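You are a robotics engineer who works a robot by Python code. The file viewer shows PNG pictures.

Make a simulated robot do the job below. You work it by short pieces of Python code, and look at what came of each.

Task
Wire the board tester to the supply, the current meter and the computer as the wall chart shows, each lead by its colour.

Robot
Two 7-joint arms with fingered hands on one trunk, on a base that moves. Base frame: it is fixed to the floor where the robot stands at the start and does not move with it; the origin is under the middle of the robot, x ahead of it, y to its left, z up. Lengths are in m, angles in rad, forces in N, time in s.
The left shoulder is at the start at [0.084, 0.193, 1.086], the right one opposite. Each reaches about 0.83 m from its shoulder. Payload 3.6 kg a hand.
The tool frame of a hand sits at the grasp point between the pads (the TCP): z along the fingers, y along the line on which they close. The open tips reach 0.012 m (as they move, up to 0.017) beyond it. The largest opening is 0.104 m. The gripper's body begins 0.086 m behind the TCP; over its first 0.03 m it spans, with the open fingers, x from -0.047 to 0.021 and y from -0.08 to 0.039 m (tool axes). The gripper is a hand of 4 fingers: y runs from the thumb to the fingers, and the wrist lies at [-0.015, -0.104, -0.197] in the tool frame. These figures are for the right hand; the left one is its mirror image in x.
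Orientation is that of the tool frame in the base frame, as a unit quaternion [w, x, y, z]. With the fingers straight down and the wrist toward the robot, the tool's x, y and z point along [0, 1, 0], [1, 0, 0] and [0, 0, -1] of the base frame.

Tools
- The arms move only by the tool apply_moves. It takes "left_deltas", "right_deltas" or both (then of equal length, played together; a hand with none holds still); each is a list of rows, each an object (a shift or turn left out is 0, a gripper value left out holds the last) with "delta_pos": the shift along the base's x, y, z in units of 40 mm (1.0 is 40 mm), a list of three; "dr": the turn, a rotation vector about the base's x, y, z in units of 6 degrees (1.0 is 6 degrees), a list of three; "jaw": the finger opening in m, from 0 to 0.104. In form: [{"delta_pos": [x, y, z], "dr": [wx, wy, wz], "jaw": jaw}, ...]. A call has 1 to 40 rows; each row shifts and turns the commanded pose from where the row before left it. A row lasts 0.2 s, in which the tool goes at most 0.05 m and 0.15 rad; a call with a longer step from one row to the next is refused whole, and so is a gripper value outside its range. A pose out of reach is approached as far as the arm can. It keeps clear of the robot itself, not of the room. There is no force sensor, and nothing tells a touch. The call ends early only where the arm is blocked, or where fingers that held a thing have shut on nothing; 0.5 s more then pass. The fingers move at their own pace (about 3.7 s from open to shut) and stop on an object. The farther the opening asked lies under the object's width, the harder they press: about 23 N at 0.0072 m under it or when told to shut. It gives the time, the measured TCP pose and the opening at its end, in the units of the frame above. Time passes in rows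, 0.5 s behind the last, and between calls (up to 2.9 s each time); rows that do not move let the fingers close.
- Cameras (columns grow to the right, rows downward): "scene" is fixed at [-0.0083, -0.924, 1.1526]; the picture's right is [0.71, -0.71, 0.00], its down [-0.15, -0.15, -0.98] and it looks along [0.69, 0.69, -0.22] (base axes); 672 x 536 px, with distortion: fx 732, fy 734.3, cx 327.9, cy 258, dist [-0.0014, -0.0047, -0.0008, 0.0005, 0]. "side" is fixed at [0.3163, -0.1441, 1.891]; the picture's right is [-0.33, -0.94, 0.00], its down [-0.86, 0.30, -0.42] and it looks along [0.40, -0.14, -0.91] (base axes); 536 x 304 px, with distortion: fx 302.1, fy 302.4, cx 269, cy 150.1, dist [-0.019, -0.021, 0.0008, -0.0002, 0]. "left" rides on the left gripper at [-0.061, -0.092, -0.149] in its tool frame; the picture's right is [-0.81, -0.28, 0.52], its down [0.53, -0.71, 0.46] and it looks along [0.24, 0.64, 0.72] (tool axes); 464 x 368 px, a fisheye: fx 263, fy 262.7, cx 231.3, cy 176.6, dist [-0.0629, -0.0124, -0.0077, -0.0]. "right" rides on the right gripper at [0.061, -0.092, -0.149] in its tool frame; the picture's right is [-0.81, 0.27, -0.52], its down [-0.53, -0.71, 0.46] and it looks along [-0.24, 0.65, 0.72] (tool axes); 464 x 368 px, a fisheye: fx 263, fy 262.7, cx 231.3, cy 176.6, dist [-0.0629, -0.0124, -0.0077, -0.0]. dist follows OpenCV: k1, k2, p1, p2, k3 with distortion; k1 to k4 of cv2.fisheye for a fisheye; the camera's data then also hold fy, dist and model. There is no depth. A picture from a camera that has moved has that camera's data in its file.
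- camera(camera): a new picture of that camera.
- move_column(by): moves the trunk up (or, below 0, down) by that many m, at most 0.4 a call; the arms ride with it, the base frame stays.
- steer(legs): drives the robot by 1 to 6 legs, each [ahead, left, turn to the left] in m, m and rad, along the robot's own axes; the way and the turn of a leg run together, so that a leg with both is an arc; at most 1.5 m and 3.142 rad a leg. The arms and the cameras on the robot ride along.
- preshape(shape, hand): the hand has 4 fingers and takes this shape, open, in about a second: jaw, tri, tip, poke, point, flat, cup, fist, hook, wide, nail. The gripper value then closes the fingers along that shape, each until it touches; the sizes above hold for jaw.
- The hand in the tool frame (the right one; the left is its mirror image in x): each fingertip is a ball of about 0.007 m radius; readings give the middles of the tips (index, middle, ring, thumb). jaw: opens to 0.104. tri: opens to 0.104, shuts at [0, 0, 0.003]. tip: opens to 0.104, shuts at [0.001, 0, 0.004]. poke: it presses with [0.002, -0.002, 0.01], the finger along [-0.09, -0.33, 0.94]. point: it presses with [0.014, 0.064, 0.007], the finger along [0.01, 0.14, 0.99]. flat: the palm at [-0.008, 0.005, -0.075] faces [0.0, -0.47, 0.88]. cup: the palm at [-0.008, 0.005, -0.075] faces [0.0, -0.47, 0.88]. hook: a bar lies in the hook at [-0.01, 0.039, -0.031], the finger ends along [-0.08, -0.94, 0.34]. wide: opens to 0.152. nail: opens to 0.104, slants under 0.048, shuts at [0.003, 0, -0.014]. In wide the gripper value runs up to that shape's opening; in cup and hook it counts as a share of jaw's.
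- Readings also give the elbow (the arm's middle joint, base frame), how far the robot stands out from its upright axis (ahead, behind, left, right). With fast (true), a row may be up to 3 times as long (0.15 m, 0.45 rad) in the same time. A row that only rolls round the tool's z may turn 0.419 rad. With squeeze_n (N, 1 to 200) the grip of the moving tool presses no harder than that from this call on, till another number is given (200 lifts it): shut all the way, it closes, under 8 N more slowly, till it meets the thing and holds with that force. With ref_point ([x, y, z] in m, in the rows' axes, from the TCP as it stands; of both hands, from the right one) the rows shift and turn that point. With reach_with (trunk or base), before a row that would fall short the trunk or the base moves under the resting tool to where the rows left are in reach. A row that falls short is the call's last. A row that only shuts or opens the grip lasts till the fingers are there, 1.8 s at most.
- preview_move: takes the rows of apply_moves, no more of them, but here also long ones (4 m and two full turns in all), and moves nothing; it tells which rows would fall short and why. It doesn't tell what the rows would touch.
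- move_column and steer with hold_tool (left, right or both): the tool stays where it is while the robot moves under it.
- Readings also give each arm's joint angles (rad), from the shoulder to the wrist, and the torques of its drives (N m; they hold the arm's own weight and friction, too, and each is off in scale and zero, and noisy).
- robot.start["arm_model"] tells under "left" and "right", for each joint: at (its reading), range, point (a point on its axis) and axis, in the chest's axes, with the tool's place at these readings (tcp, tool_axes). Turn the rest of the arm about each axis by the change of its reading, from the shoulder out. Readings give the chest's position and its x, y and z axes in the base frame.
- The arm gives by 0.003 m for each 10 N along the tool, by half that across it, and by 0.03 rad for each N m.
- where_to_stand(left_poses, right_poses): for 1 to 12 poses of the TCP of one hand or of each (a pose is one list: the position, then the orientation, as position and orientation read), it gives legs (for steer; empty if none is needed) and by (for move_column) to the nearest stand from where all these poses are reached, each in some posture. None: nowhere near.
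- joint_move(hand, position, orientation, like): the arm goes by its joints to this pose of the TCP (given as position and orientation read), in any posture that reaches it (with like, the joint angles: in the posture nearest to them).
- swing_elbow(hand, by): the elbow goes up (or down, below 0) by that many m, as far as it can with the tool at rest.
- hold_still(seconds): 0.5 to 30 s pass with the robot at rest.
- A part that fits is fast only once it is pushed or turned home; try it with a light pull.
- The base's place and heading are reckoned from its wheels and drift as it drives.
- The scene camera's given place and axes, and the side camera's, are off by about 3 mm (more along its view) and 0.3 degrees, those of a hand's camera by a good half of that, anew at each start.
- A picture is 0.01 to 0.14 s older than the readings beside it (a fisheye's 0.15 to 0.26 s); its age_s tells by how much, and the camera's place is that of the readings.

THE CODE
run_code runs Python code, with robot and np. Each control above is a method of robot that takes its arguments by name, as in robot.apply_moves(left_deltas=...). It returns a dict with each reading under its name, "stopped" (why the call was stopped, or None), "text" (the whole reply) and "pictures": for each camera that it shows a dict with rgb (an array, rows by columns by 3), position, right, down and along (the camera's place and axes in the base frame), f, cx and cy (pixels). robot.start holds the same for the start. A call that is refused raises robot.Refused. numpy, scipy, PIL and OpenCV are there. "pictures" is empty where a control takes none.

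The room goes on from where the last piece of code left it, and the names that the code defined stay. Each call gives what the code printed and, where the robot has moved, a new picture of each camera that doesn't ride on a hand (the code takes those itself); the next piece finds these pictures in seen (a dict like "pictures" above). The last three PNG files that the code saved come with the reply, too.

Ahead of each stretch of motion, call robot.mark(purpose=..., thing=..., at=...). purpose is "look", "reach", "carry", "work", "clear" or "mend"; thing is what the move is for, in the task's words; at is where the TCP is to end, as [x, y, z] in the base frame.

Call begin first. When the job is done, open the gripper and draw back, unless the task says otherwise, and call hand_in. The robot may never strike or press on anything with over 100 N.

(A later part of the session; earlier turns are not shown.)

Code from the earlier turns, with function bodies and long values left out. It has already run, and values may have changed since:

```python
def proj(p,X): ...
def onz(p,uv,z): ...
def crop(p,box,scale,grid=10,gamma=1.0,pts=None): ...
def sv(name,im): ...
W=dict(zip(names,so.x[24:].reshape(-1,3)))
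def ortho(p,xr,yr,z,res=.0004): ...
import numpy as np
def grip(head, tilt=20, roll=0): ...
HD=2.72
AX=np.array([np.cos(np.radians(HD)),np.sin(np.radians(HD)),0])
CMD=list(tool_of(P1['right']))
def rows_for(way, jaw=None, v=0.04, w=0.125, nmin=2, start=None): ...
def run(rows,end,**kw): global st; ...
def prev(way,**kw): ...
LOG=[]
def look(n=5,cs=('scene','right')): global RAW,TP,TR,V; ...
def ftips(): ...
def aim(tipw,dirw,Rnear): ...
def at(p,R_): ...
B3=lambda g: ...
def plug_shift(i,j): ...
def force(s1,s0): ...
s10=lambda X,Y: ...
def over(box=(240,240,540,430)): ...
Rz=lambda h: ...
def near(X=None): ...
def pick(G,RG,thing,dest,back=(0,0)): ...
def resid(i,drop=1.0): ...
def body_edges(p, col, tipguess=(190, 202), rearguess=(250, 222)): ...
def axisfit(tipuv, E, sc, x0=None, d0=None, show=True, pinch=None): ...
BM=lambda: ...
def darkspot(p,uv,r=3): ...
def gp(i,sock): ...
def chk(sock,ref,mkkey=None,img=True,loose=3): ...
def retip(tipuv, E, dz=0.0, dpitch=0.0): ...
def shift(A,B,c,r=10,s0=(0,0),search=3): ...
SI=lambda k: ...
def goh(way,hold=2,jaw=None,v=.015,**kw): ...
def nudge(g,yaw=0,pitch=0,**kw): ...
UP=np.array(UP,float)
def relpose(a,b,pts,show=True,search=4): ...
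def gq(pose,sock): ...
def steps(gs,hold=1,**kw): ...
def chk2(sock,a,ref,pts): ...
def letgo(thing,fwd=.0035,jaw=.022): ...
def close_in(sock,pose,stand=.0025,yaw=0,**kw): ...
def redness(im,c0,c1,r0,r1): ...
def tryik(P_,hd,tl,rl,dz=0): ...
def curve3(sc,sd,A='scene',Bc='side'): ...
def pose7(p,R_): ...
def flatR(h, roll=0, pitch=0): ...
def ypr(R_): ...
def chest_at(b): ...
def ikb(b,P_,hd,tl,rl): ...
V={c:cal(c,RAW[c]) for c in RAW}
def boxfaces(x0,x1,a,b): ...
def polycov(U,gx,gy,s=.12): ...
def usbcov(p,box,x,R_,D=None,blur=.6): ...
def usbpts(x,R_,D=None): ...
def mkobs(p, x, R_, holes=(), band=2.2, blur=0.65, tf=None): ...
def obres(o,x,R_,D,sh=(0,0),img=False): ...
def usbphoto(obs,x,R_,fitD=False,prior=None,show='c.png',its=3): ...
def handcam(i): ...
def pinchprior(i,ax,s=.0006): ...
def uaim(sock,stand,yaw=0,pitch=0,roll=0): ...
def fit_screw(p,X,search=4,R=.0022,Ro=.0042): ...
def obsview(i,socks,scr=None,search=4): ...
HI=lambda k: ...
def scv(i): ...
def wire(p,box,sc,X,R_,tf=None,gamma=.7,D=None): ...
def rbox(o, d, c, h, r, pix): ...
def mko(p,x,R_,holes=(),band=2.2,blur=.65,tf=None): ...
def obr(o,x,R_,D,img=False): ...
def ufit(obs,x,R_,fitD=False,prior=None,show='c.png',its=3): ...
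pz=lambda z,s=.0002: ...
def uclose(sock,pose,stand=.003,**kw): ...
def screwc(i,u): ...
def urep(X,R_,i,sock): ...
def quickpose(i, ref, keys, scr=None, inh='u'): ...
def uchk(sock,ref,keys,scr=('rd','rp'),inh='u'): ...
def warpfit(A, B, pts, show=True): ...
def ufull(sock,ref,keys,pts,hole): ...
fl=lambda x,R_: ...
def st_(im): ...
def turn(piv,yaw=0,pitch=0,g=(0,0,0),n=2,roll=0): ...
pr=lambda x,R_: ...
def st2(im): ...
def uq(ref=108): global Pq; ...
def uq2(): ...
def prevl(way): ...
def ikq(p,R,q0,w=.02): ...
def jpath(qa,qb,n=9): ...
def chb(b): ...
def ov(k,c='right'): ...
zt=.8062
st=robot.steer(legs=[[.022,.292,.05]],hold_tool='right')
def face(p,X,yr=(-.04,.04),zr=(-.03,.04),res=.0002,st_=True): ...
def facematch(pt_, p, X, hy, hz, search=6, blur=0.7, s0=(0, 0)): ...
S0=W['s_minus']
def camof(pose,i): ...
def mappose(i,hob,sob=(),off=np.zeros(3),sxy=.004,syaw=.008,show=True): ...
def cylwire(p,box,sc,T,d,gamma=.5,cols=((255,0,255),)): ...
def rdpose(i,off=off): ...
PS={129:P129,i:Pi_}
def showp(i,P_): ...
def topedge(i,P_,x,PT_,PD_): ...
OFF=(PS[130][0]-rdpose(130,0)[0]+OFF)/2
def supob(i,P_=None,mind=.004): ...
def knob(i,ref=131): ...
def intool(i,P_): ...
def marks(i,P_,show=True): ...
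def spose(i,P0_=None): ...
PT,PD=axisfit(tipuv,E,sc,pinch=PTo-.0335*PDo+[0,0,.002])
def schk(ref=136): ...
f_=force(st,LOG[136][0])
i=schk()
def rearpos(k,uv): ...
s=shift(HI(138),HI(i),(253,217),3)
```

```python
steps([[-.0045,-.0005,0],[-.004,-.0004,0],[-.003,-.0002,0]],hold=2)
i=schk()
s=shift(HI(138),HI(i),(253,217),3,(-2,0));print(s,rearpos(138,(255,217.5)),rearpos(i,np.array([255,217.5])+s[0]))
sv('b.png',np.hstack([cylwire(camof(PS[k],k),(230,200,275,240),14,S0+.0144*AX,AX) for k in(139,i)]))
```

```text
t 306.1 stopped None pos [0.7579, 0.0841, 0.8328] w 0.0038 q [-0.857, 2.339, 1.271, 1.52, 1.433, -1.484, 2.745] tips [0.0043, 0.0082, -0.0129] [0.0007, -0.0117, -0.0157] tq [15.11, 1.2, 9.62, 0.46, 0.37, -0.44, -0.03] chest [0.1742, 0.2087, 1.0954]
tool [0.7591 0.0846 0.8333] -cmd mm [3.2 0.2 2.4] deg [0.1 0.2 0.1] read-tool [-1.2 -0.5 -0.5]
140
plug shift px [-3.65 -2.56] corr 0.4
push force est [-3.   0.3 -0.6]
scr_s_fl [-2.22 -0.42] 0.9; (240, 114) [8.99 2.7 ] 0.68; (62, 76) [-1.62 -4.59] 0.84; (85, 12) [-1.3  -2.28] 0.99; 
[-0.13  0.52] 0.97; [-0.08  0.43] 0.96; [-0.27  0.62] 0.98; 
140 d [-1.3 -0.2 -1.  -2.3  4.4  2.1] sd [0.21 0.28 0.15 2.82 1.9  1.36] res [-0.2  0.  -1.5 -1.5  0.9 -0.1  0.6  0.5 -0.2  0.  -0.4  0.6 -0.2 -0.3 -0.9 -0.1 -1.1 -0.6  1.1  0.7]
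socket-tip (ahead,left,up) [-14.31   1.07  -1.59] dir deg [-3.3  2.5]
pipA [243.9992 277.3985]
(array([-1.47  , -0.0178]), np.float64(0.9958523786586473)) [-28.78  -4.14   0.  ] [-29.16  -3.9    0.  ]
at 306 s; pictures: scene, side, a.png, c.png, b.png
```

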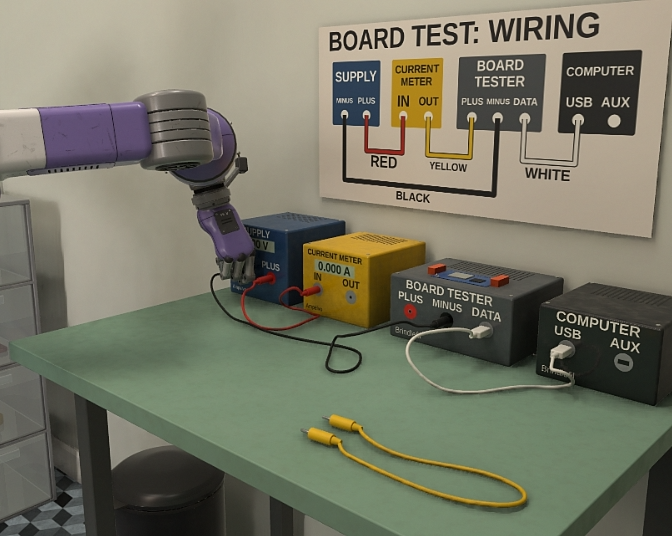

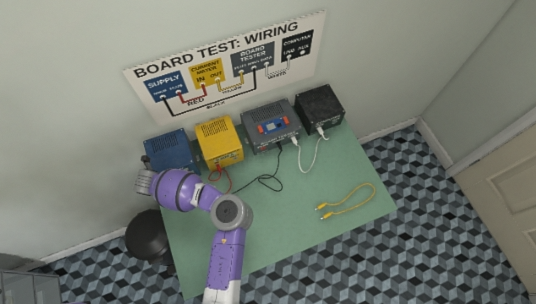

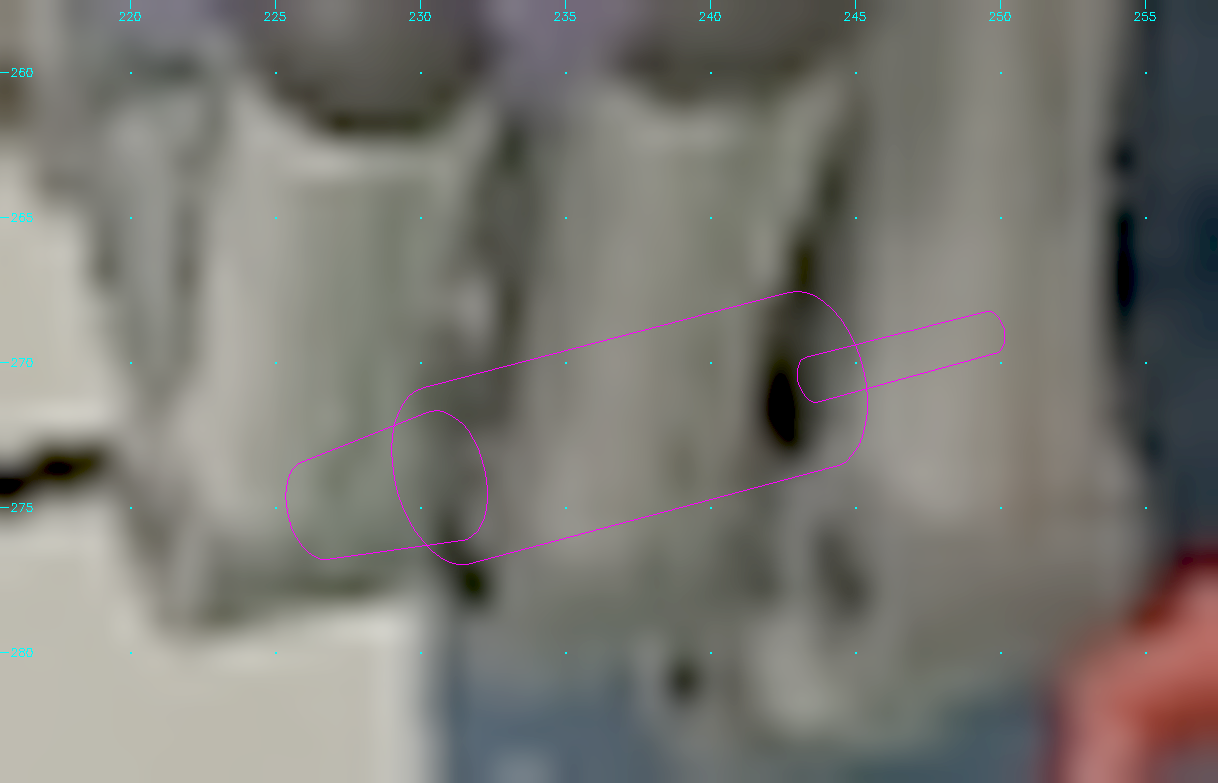

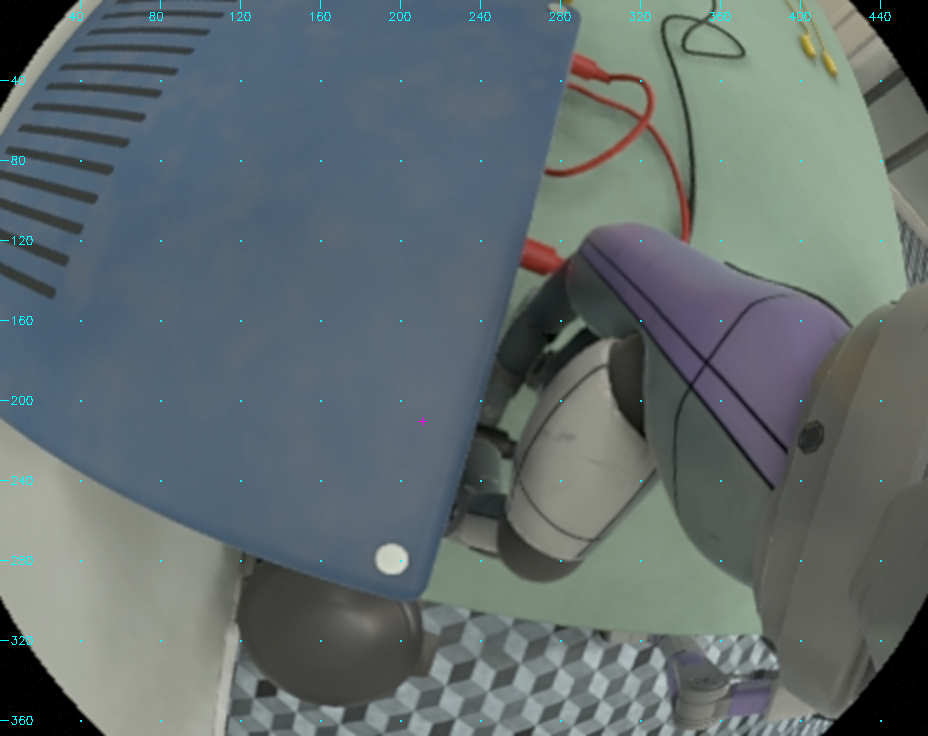

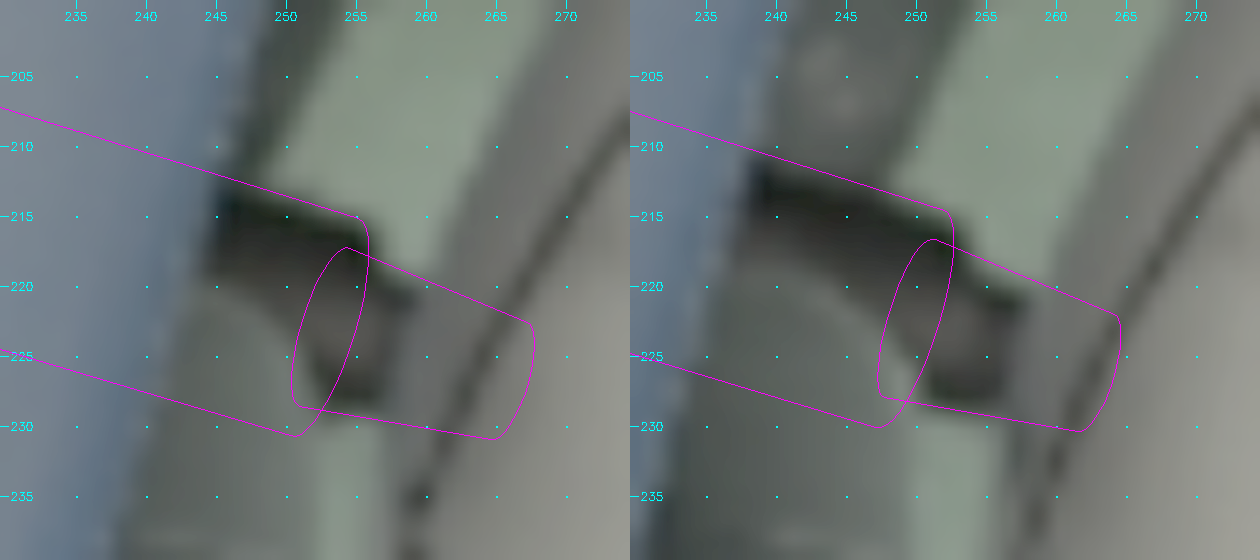

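```python
g=B3([.003,.0003,.0003]);p0=CMD[0]+g;R0=CMD[1]
way=[(p0-.026*R0[:,2],R0),(p0+B3([-.032,.006,.05]),Rz(np.radians(5))@R0)]
robot.mark(purpose='clear',thing='black lead in the supply MINUS socket',at=way[-1][0].tolist())
rows,end=rows_for(way,v=.025,start=(p0,R0))
run([dict(delta_pos=(g/.04).tolist()),dict(jaw=.022)]+rows,end)
look(12,('scene','right','left','side'));i=len(LOG)-1;print(i)
PS[i]=mappose(i,supob(i),off=OFF,sxy=.002,syaw=.003);c=camof(PS[i],i);ims=[]
for s in('s_minus','s_plus'):
    u=np.round(proj(c,W[s])).astype(int);ims.append(cylwire(c,(u[0]-15,u[1]-20,u[0]+50,u[1]+35),10,W[s]+.014*AX,AX))
sv('a.png',np.hstack(ims));sv('c.png',crop(c,(0,0,464,368),2,40,.7))
```

```text
t 308.7 stopped None pos [0.7254, 0.089, 0.8828] w 0.0233 q [-0.789, 2.264, 1.333, 1.695, 1.445, -1.587, 2.735] tips [0.0019, 0.0191, -0.0143] [0.0026, -0.0188, -0.0149] tq [15.59, 0.7, 10.59, -0.06, -0.21, -0.24, 0.04] chest [0.1731, 0.2088, 1.0977]
tool [0.7278 0.0892 0.8814] -cmd mm [ 1.2 -0.1  0.2] deg [ 0.03 -0.02  0.13] read-tool [-2.4 -0.2  1.4]
141
MINUS [-2.72 -0.24] 0.353; disp [-3.47  1.38] 0.456; V [ 0.3  -0.66] 0.141; scr_s_fl [-0.46  0.03] 0.91; scr_s_fr [ 0.54 -1.4 ] 0.95; (240, 114) [-1.14 -1.34] 0.98; (62, 76) [-0.83 -2.59] 0.92; (85, 12) [-0.43 -2.53] 0.99; 
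141 d [-0.7 -0.1 -0.9 -0.5 12.4  2.5] sd [0.22 0.21 0.48 2.61 3.28 1.61] res [-1.1 -1.8 -0.6 -0.9  0.4 -0.2 -0.1  0.1 -1.  -0.8  1.5  1.  -0.1  1.4  0.4  0.  -0.4 -0.  -1.1 -0.1  3.1  0.8]
at 309 s; pictures: scene, side, a.png, c.png
```

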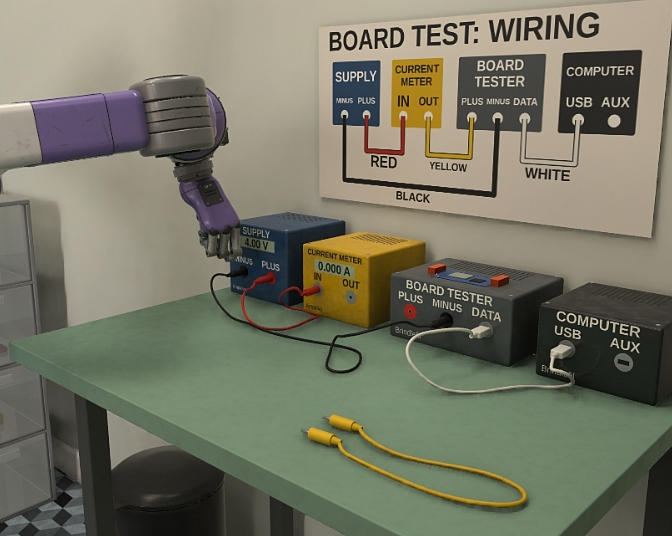

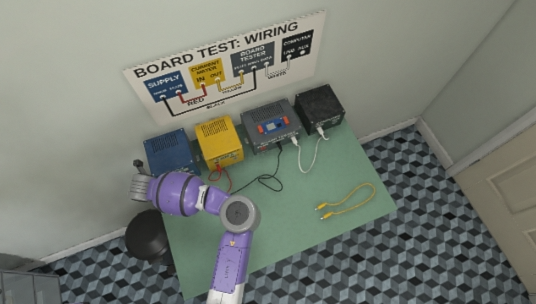

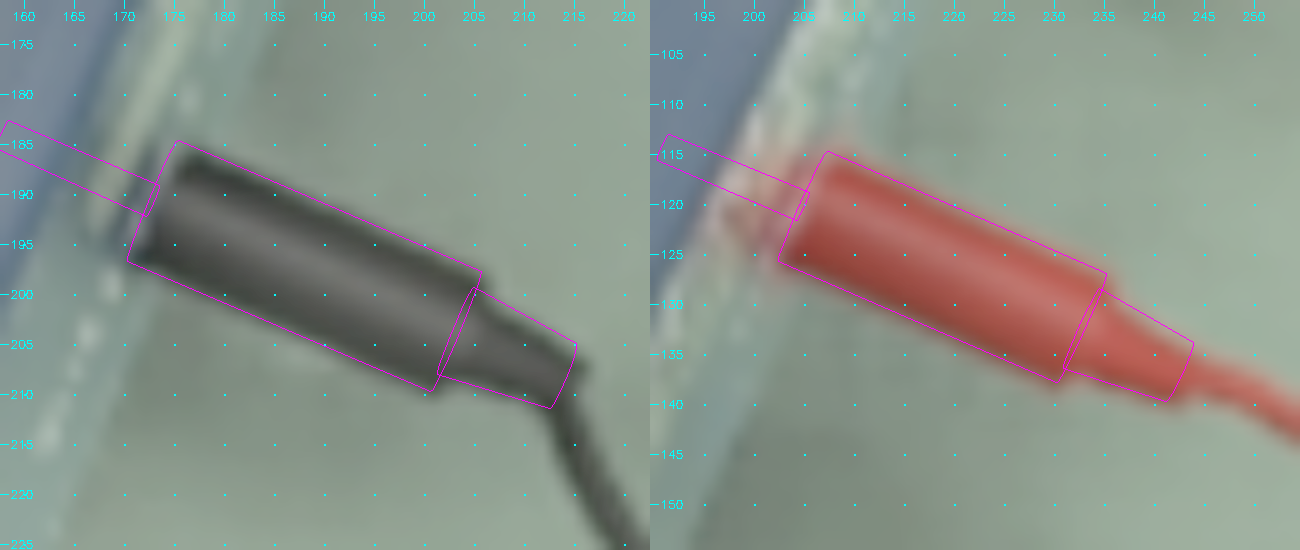

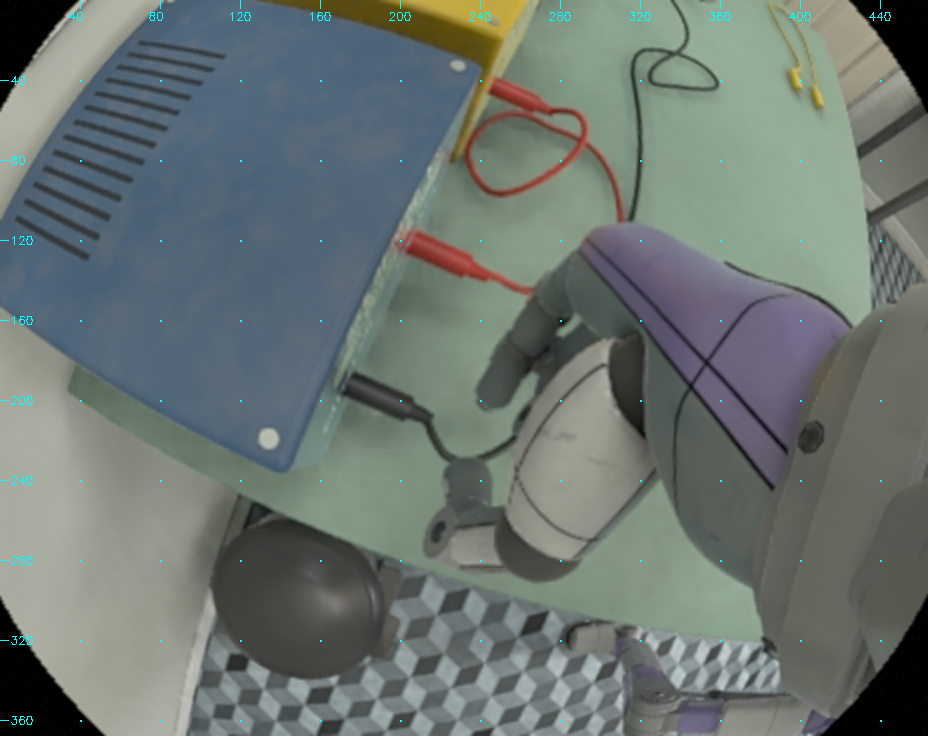

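```python
sv('a.png',crop(V['scene'],(290,290,540,520),4.5,20,.7))
sv('b.png',crop(V['side'],(225,130,385,230),8,10,.7))
sv('c.png',ortho(V['side'],(.42,.82),(-.66,-.1),.8035,.0005))
```

```text
at 309 s; pictures: a.png, b.png, c.png
```

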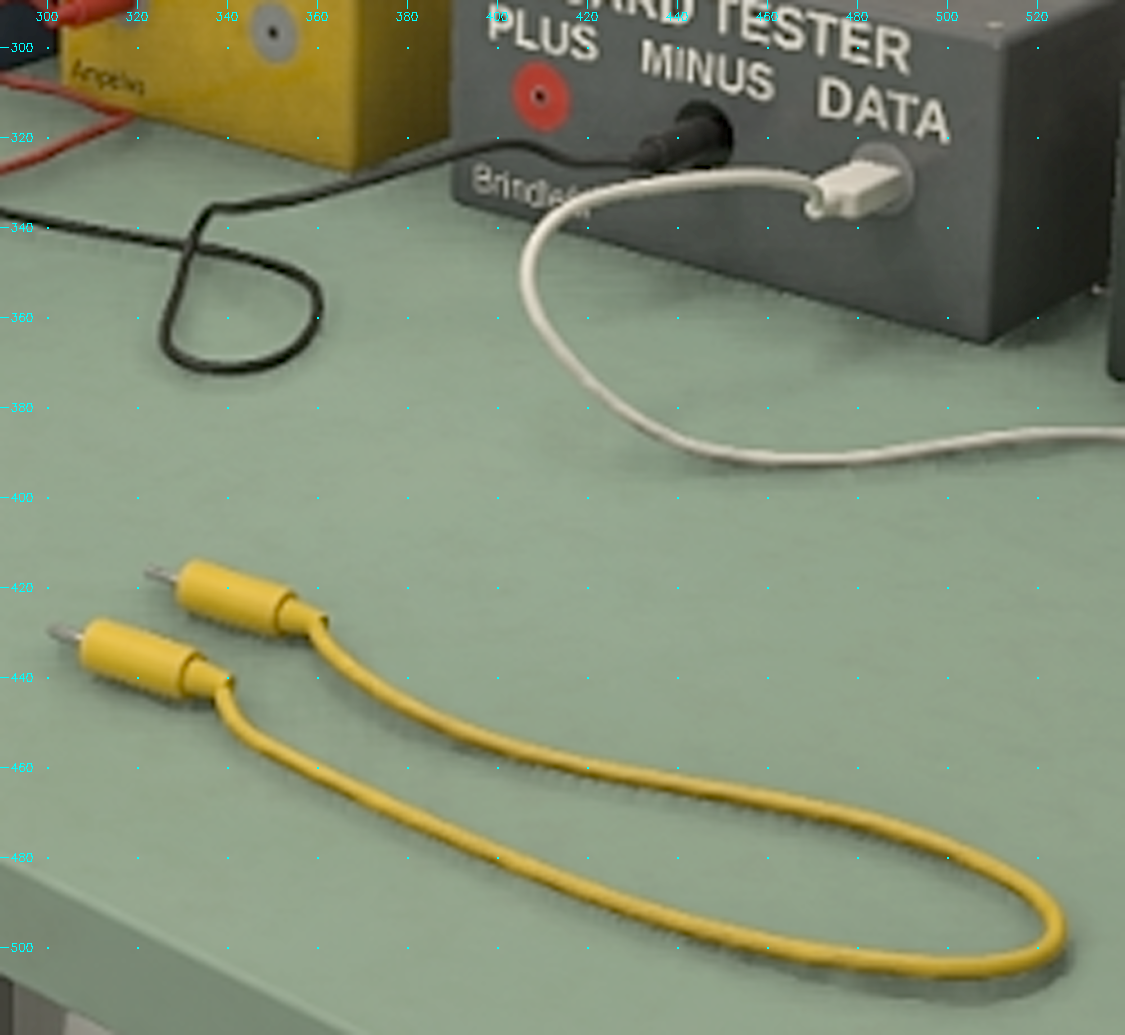

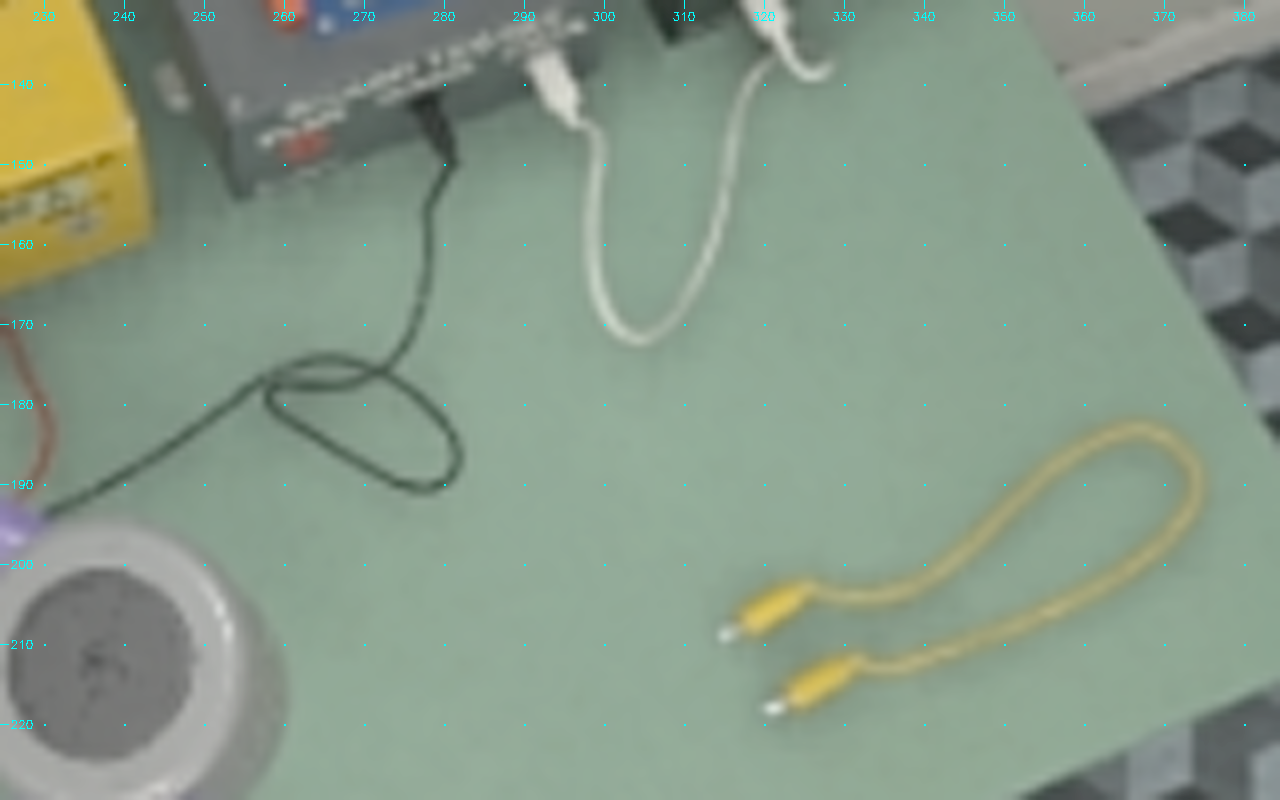

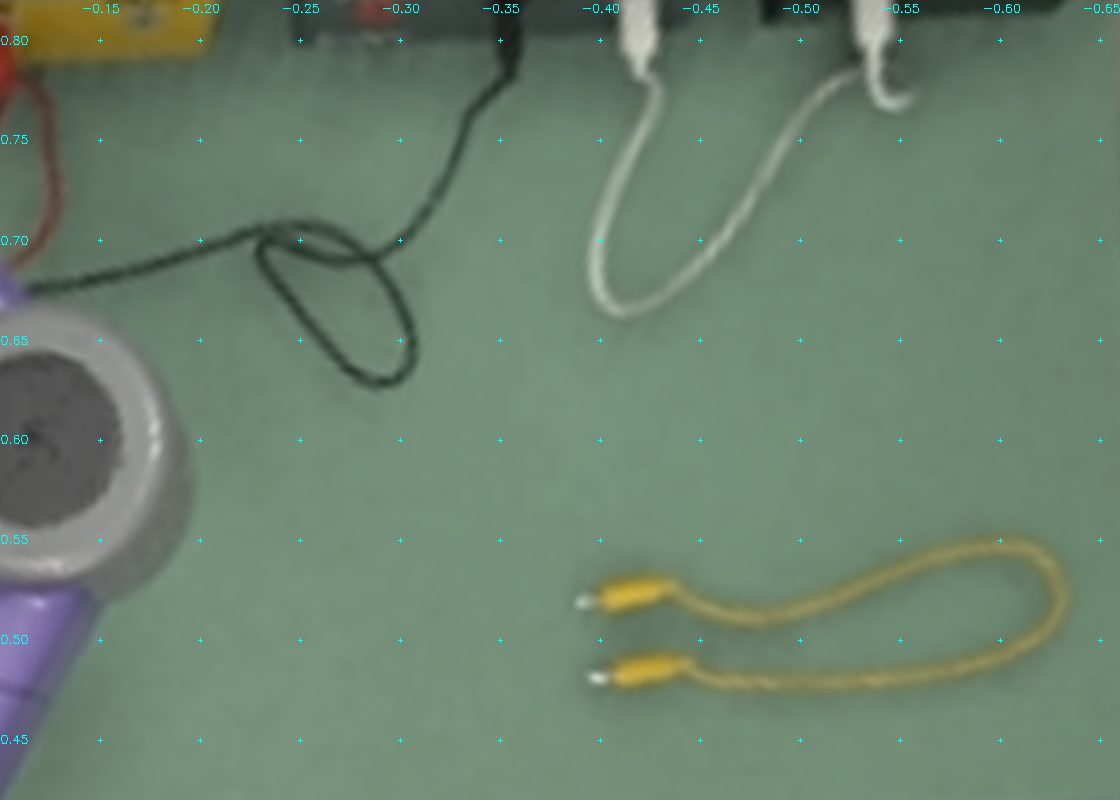

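```python
PT=np.array([.0353,-.0054,-.0064]);PD=np.array([.979,-.09,.18]);PD/=np.linalg.norm(PD)
a=W['y2_tip']-W['y2_end'];hd=np.degrees(np.arctan2(a[1],a[0]));a/=np.linalg.norm(a)
G=W['y2_tip']-.0335*a-[.002,-.003,0];G[2]=.808;RG=grip(hd,10);print(G,hd)
way=[(np.array([.655,0.0,.9]),grip(25,11,22)),(np.array([.53,-.30,.885]),grip(80,10,6)),at(G+[0,0,.028],RG)]
prev(way)
dest=aim(W['t_plus']-OFF+B3([-.04,0,.012]),AX,grip(HD-5,11,0))
prevl(way+[at(G,RG),at(G+[0,0,.04],RG),at([.52,-.44,.93],grip(80,10)),at([.61,-.39,.93],grip(40,10)),dest,aim(W['t_plus']+.025*AX,AX,grip(HD-5,11,0))])
print(curve3([(420,326),(405,321),(385,326),(365,332),(345,335)],np.array([(281,149),(278,156),(277.5,165),(275,174),(268,177.5),(258,178)])))
```

```text
[ 0.4834 -0.4226  0.808 ] 100.31956315550497
17 every row is in reach
right fingertips at the last pose, as now bent (base frame): [[0.504, -0.419, 0.836], [0.484, -0.439, 0.867], [0.485, -0.457, 0.872], [0.467, -0.426, 0.837]]
14 every row is in reach
right fingertips at the last pose, as now bent (base frame): [[0.787, -0.305, 0.847], [0.772, -0.281, 0.878], [0.754, -0.278, 0.883], [0.788, -0.267, 0.848]]
[[ 0.7547 -0.3355  0.8433  0.0568]
 [ 0.7368 -0.3237  0.8517  0.1158]
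 [ 0.7093 -0.312   0.8483  0.0338]
 [ 0.6869 -0.2963  0.8416  0.1295]
 [ 0.6804 -0.2657  0.8316  0.0433]]
at 309 s; pictures: scene, side
```

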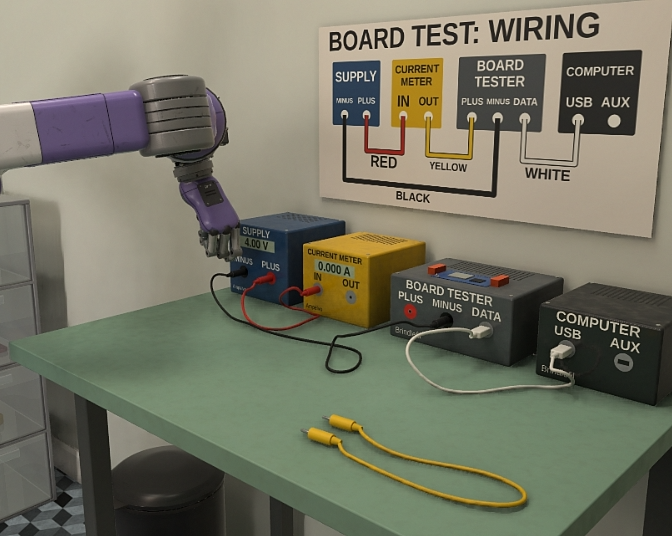

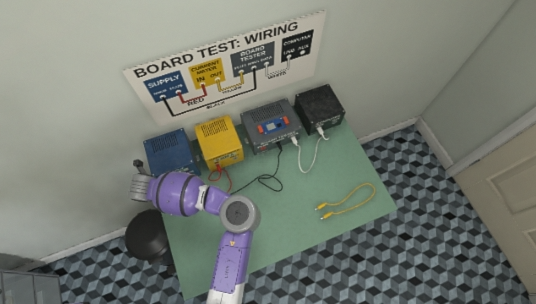

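```python
robot.mark(purpose='reach',thing='first plug of the yellow lead',at=at(G,RG)[0].tolist())
goh(way,hold=1,v=.04)
look(10);i=len(LOG)-1;print(i)
sv('a.png',crop(V['right'],(160,170,300,270),8,10,.7));sv('b.png',crop(V['scene'],(280,380,370,455),12,5,.7,proj(V['scene'],ftips()+OFF*[1,1,0])))
```

```text
t 312.7 stopped None pos [0.4847, -0.4217, 0.8233] w 0.0233 q [-0.396, 1.004, 1.319, 1.108, 1.789, -1.388, -0.901] tips [0.0019, 0.0191, -0.0143] [0.0026, -0.0188, -0.0149] tq [-1.9, 7.13, 9.07, 3.39, 0.51, 0.3, 0.06] chest [0.1731, 0.2089, 1.0974]
tool [ 0.4855 -0.4217  0.8222] -cmd mm [0.1 1.  1. ] deg [-0.32 -0.05  0.1 ] read-tool [-0.8 -0.   1.1]
142
at 313 s; pictures: scene, side, a.png, b.png
```

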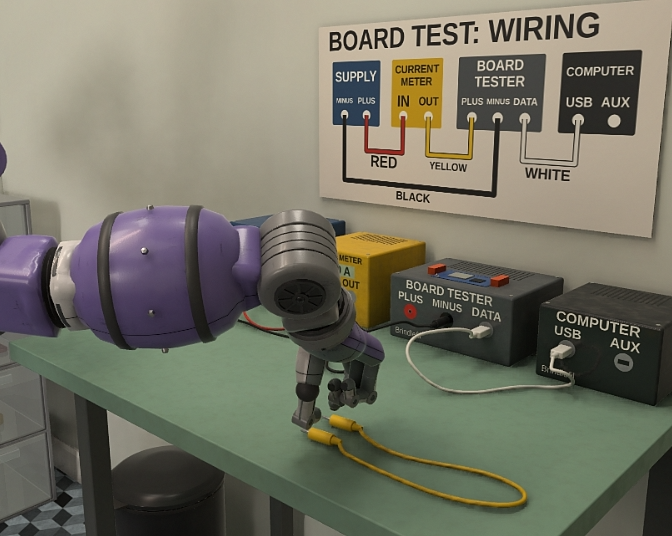

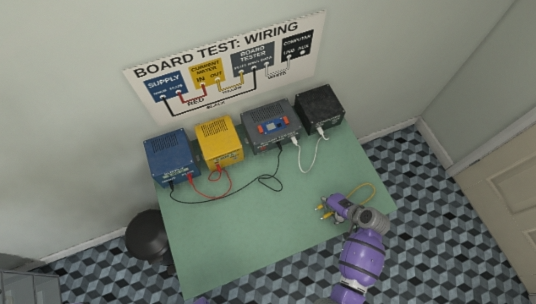

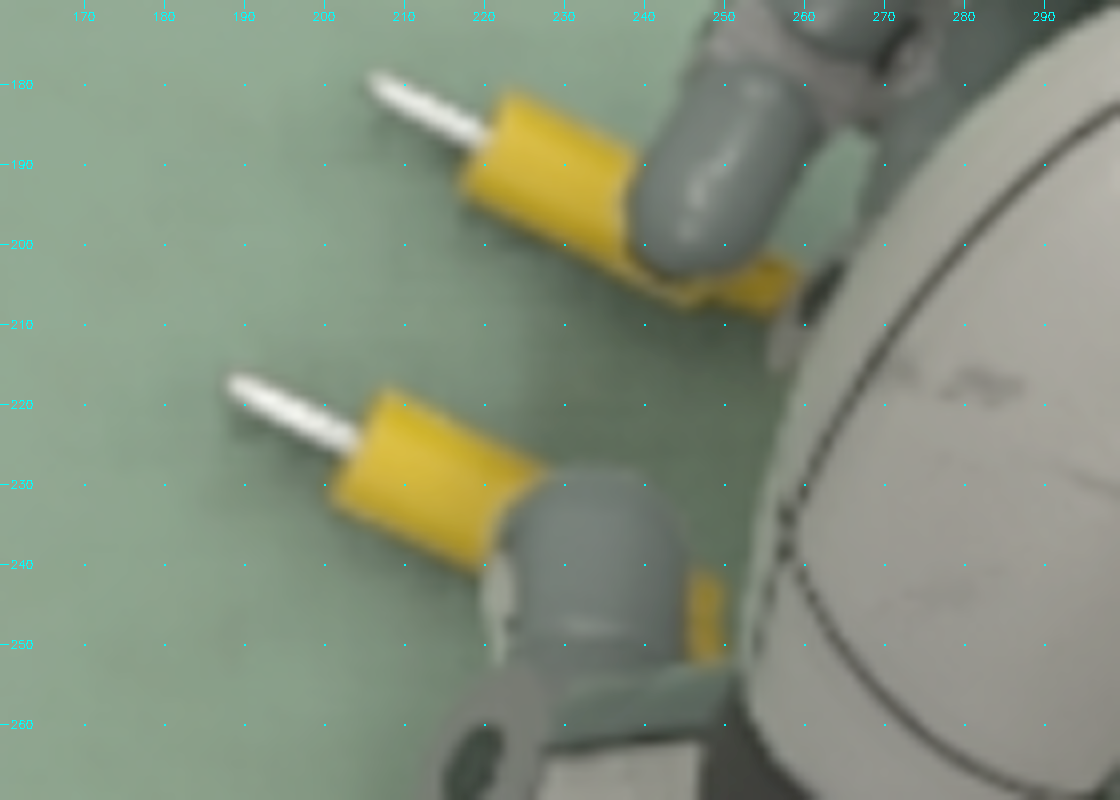

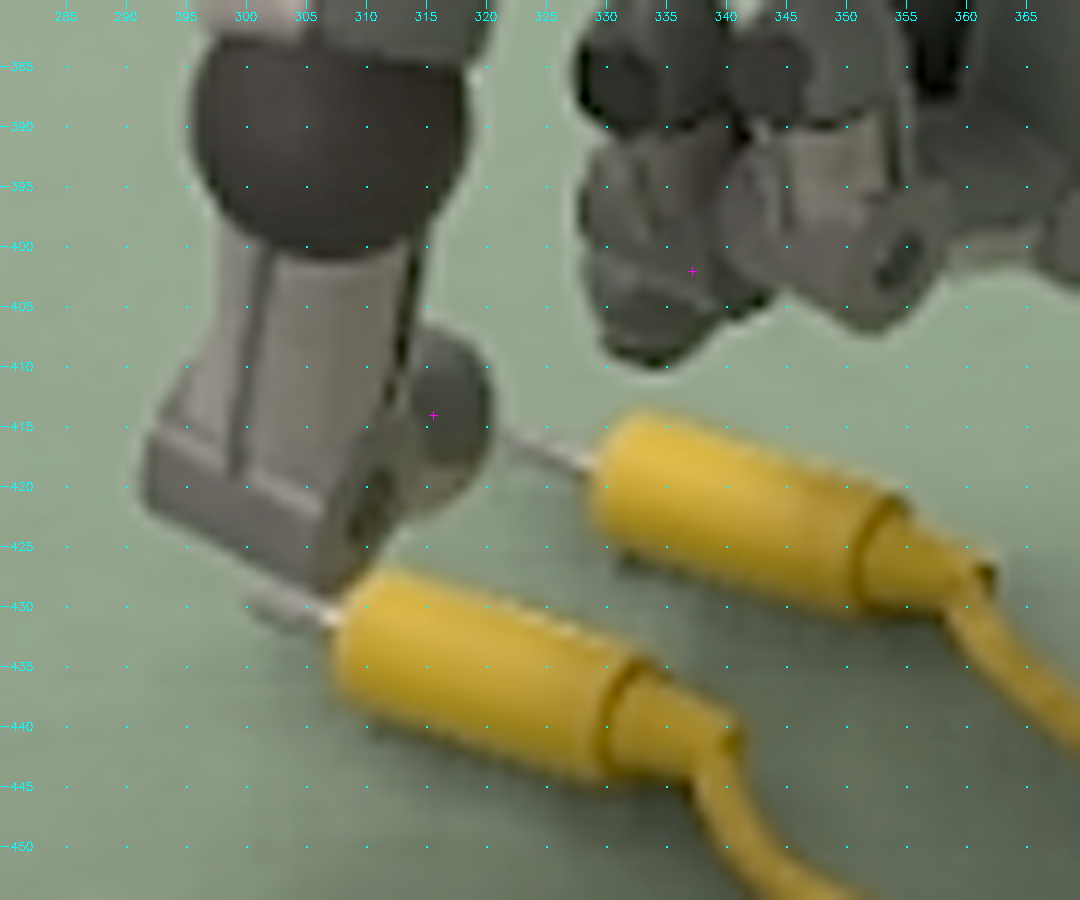

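```python
z=zt+.0007
tip=onz(V['right'],(187.8,217.0),z);bf=onz(V['right'],(204.2,225.0),z);br=onz(V['right'],(223,234.4),z);en=onz(V['right'],(250.5,247.5),z)
print(tip,bf,br,en,np.degrees(np.arctan2(*(tip-br)[1::-1])),np.degrees(np.arctan2(*(tip-en)[1::-1])),'map-reading',W['y2_tip']-tip)
hd=np.degrees(np.arctan2(*(tip-br)[1::-1]));hd=(hd+100.3)/2;a=np.array([np.cos(np.radians(hd)),np.sin(np.radians(hd)),0])
G=br+a*((tip-br)@a-.0335)+(CMD[0]-TP);G[2]=.808;RG=grip(hd,10);print(G,hd)
robot.mark(purpose='reach',thing='first plug of the yellow lead',at=at(G,RG)[0].tolist())
goh([at(G+[0,0,.015],RG),at(G,RG)],hold=0,v=.015)
look(8);near();print(ftips(),len(LOG)-1)
```

```text
[ 0.4784 -0.3924  0.8069] [ 0.4808 -0.4058  0.8069] [ 0.4832 -0.4214  0.8069] [ 0.4869 -0.445   0.8069] 99.40048256842908 99.17620877106184 map-reading [ 0.001  -0.0002 -0.0008]
[ 0.4838 -0.4265  0.808 ] 99.85024128421455
t 314.1 stopped None pos [0.4879, -0.4258, 0.8008] w 0.0228 q [-0.333, 1.005, 1.241, 1.044, 1.798, -1.349, -0.963] tips [0.003, 0.0182, -0.0146] [0.0026, -0.0188, -0.0149] tq [-3.3, 5.64, 3.22, 2.2, -0.97, -0.38, -0.06] chest [0.1727, 0.2096, 1.097]
tool [ 0.4878 -0.4254  0.7999] -cmd mm [1.9 1.2 6.7] deg [-0.31 -1.1   0.06] read-tool [ 0.1 -0.4  0.9]
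[[ 0.5053 -0.4218  0.8152]
 [ 0.469  -0.4286  0.8147]] 143
at 314 s; pictures: scene, side, c.png
```

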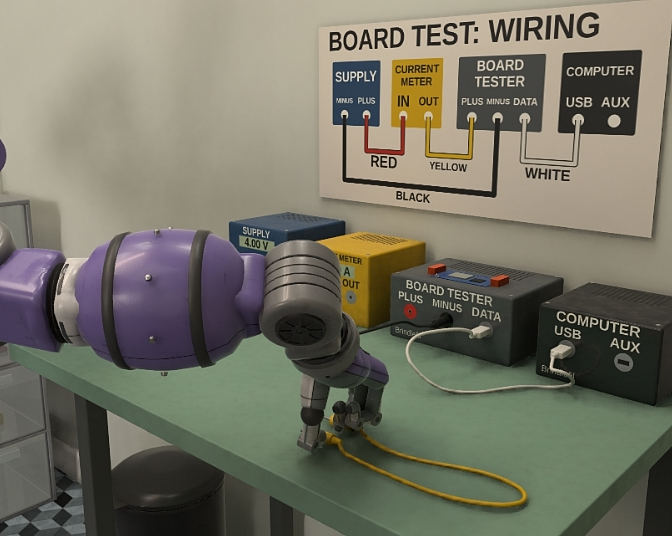

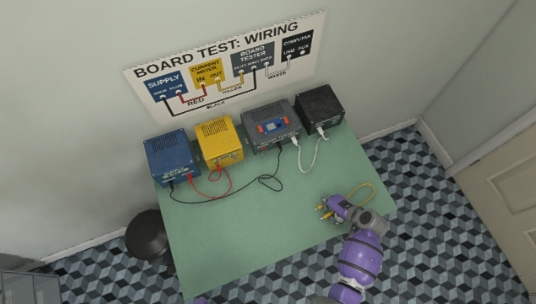

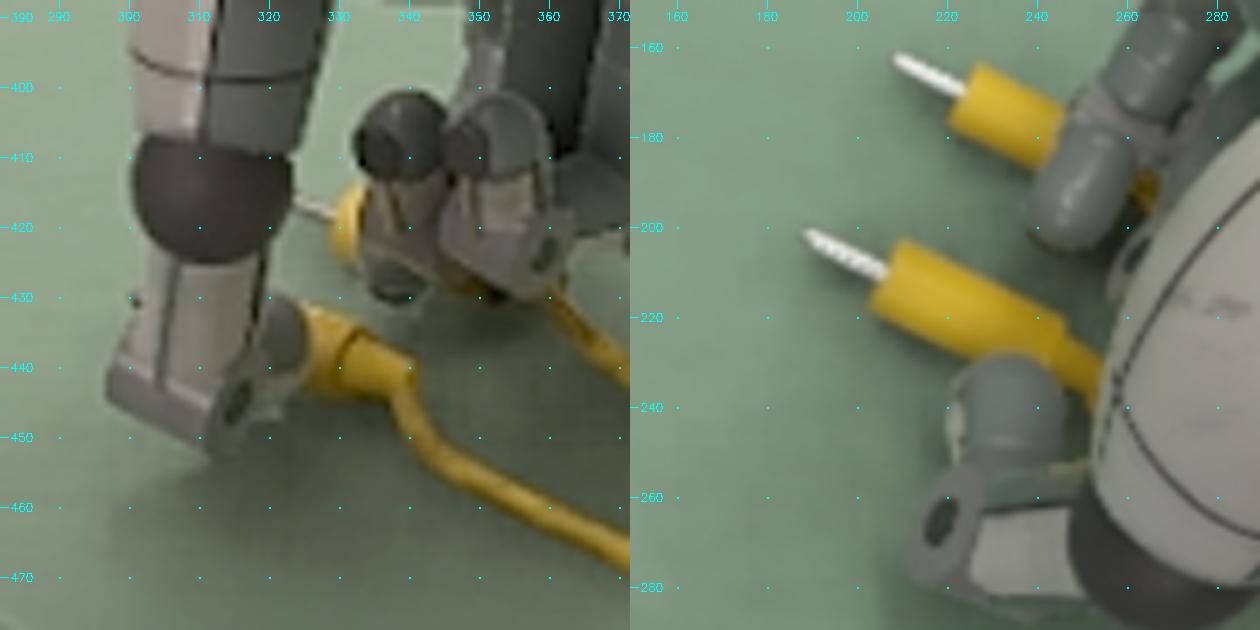

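```python
force(st,LOG[142][0])
l=np.array([-a[1],a[0],0]);G=G+.009*l
robot.mark(purpose='mend',thing='first plug of the yellow lead',at=at(G,RG)[0].tolist())
ds=[.0078*UP,0*UP,.003*l-.001*UP,.0025*l-.003*UP,.002*l-.0025*UP,.0015*l-.0013*UP]
rows=[dict(delta_pos=(d/.04).tolist()) for d in ds];rows[1]=dict(jaw=.015)
run(rows,[CMD[0]+np.sum(ds,0),CMD[1]])
look(8);near();print(ftips(),len(LOG)-1);force(st,LOG[142][0])
```

```text
push force est [  1.3   2.6 -15.8]
t 316.0 stopped None pos [0.4764, -0.4283, 0.7946] w 0.0143 q [-0.344, 0.988, 1.25, 1.047, 1.785, -1.361, -0.97] tips [0.0026, 0.0149, -0.0125] [0.0021, -0.0155, -0.0151] tq [-2.22, 7.75, 9.21, 3.51, 0.53, 0.2, 0.09] chest [0.1737, 0.2095, 1.0969]
tool [ 0.4772 -0.4285  0.7945] -cmd mm [ 0.2 -0.4  1.3] deg [-0.47 -0.19 -0.04] read-tool [-0.8  0.2  0.1]
[[ 0.4918 -0.4255  0.8073]
 [ 0.462  -0.4316  0.8098]] 144
push force est [-0.7  0.1  1.2]
at 316 s; pictures: scene, side, c.png
```

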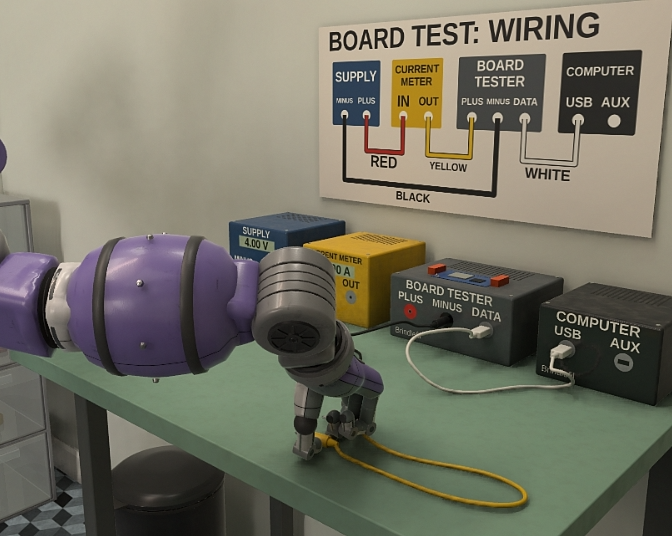

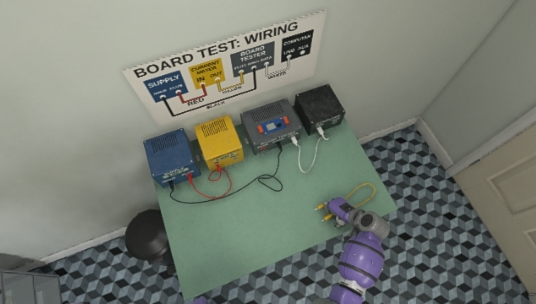

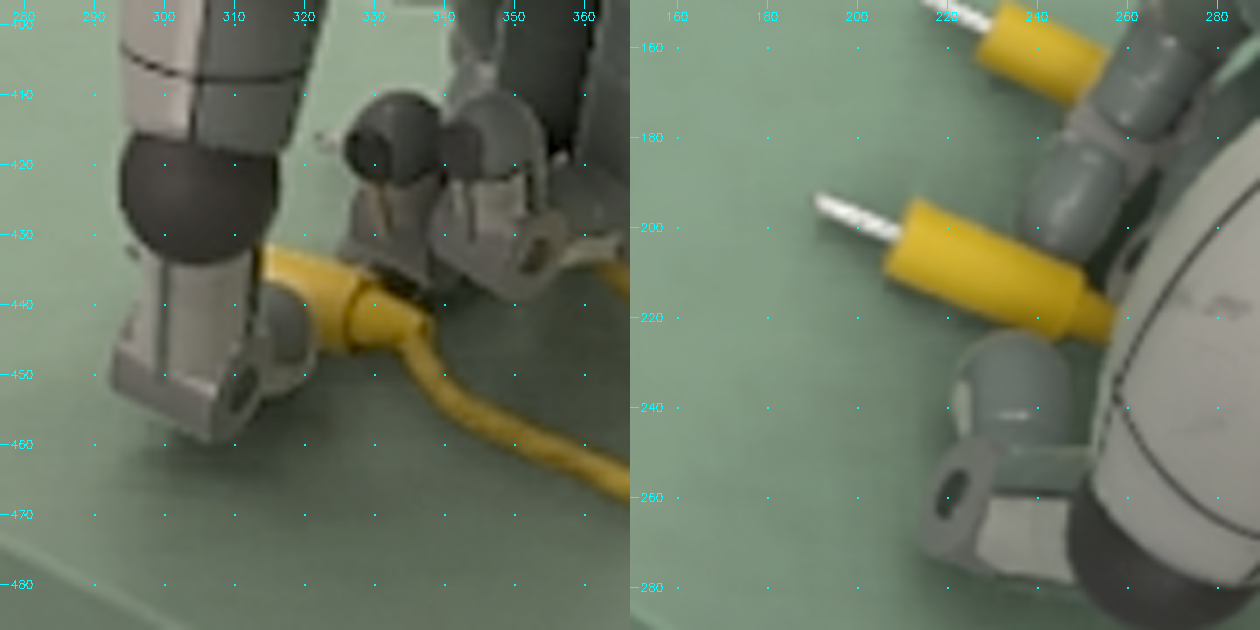

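```python
run([dict(delta_pos=[0,0,-.0007/.04]),dict(jaw=0.0)],[CMD[0]-.0007*UP,CMD[1]],squeeze_n=5)
OFF=np.array([.001,-.0005,-.0005])
dest=aim(W['t_plus']-OFF+B3([-.03,.004,.012]),AX,grip(HD-5,11,0))
robot.mark(purpose='carry',thing='yellow lead to the tester PLUS socket',at=dest[0].tolist())
run([dict(delta_pos=[0,0,.2])]*3,[CMD[0]+[0,0,.024],CMD[1]])
look(8);near();print(len(LOG)-1)
```

```text
t 317.3 stopped None pos [0.4763, -0.4283, 0.7921] w 0.0081 q [-0.342, 0.986, 1.246, 1.047, 1.785, -1.36, -0.972] tips [0.0036, 0.0096, -0.014] [0.0031, -0.0125, -0.0154] tq [-1.28, 7.78, 9.14, 3.47, 0.64, 0.18, 0.06] chest [0.1737, 0.2095, 1.0969]
t 318.3 stopped None pos [0.4757, -0.4275, 0.8176] w 0.0078 q [-0.384, 0.99, 1.325, 1.089, 1.777, -1.398, -0.925] tips [0.0036, 0.0096, -0.014] [0.0023, -0.0124, -0.0149] tq [-1.87, 7.41, 9.15, 3.06, 0.63, 0.11, 0.06] chest [0.1737, 0.2096, 1.0969]
tool [ 0.477  -0.4265  0.8178] -cmd mm [0.  1.6 1.3] deg [-0.44  0.04 -0.06] read-tool [-1.3 -1.  -0.2]
145
at 318 s; pictures: scene, side, c.png
```

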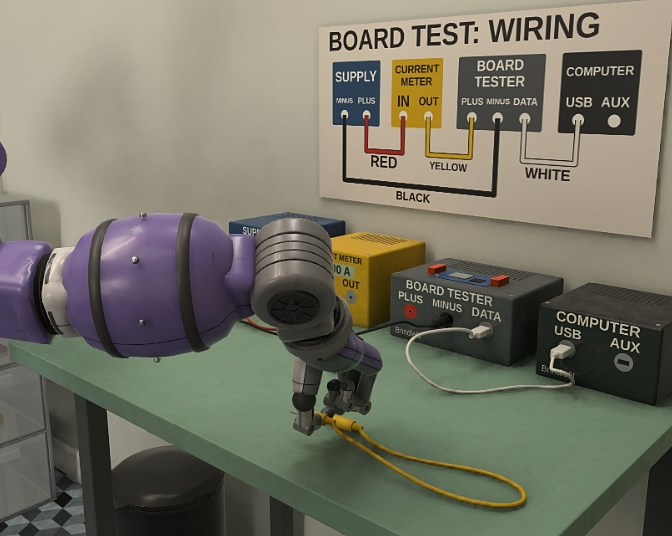

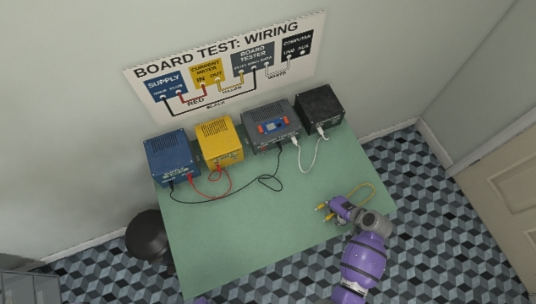

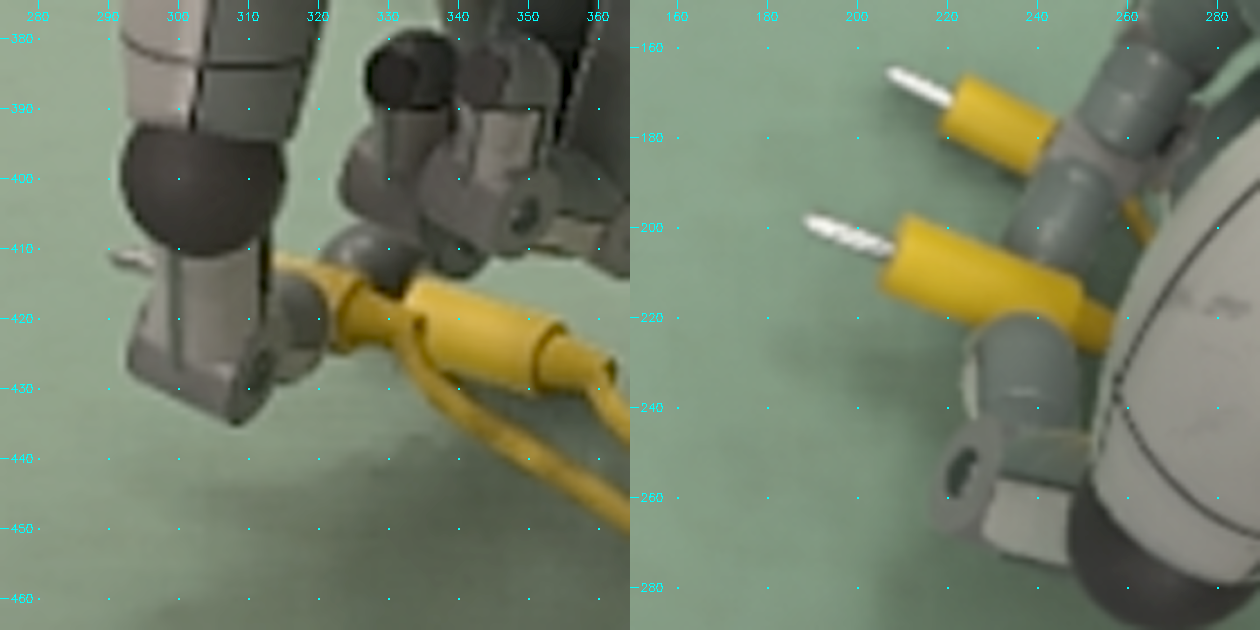

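```python
way=[at([.492,-.44,.90],grip(93,10)),at([.57,-.43,.93],grip(65,10)),at([.68,-.325,.897],grip(20,10)),dest]
goh(way,hold=1,v=.028,squeeze_n=8)
look(24,('scene','right','side'));i=len(LOG)-1;print(i);over((280,250,560,520));near()
```

```text
t 322.3 stopped None pos [0.7306, -0.2833, 0.8445] w 0.0069 q [-0.777, 1.798, 1.141, 1.419, 0.988, -1.484, 2.087] tips [0.0036, 0.0096, -0.014] [0.0027, -0.0125, -0.0153] tq [10.46, 1.98, 10.13, 0.01, -0.57, -0.23, 0.02] chest [0.1741, 0.209, 1.0971]
tool [ 0.731  -0.2838  0.8434] -cmd mm [-0.8  0.8 -0.8] deg [-0.14  0.46 -0.02] read-tool [-0.4  0.5  1.1]
146
at 322 s; pictures: scene, side, a.png, b.png, c.png
```

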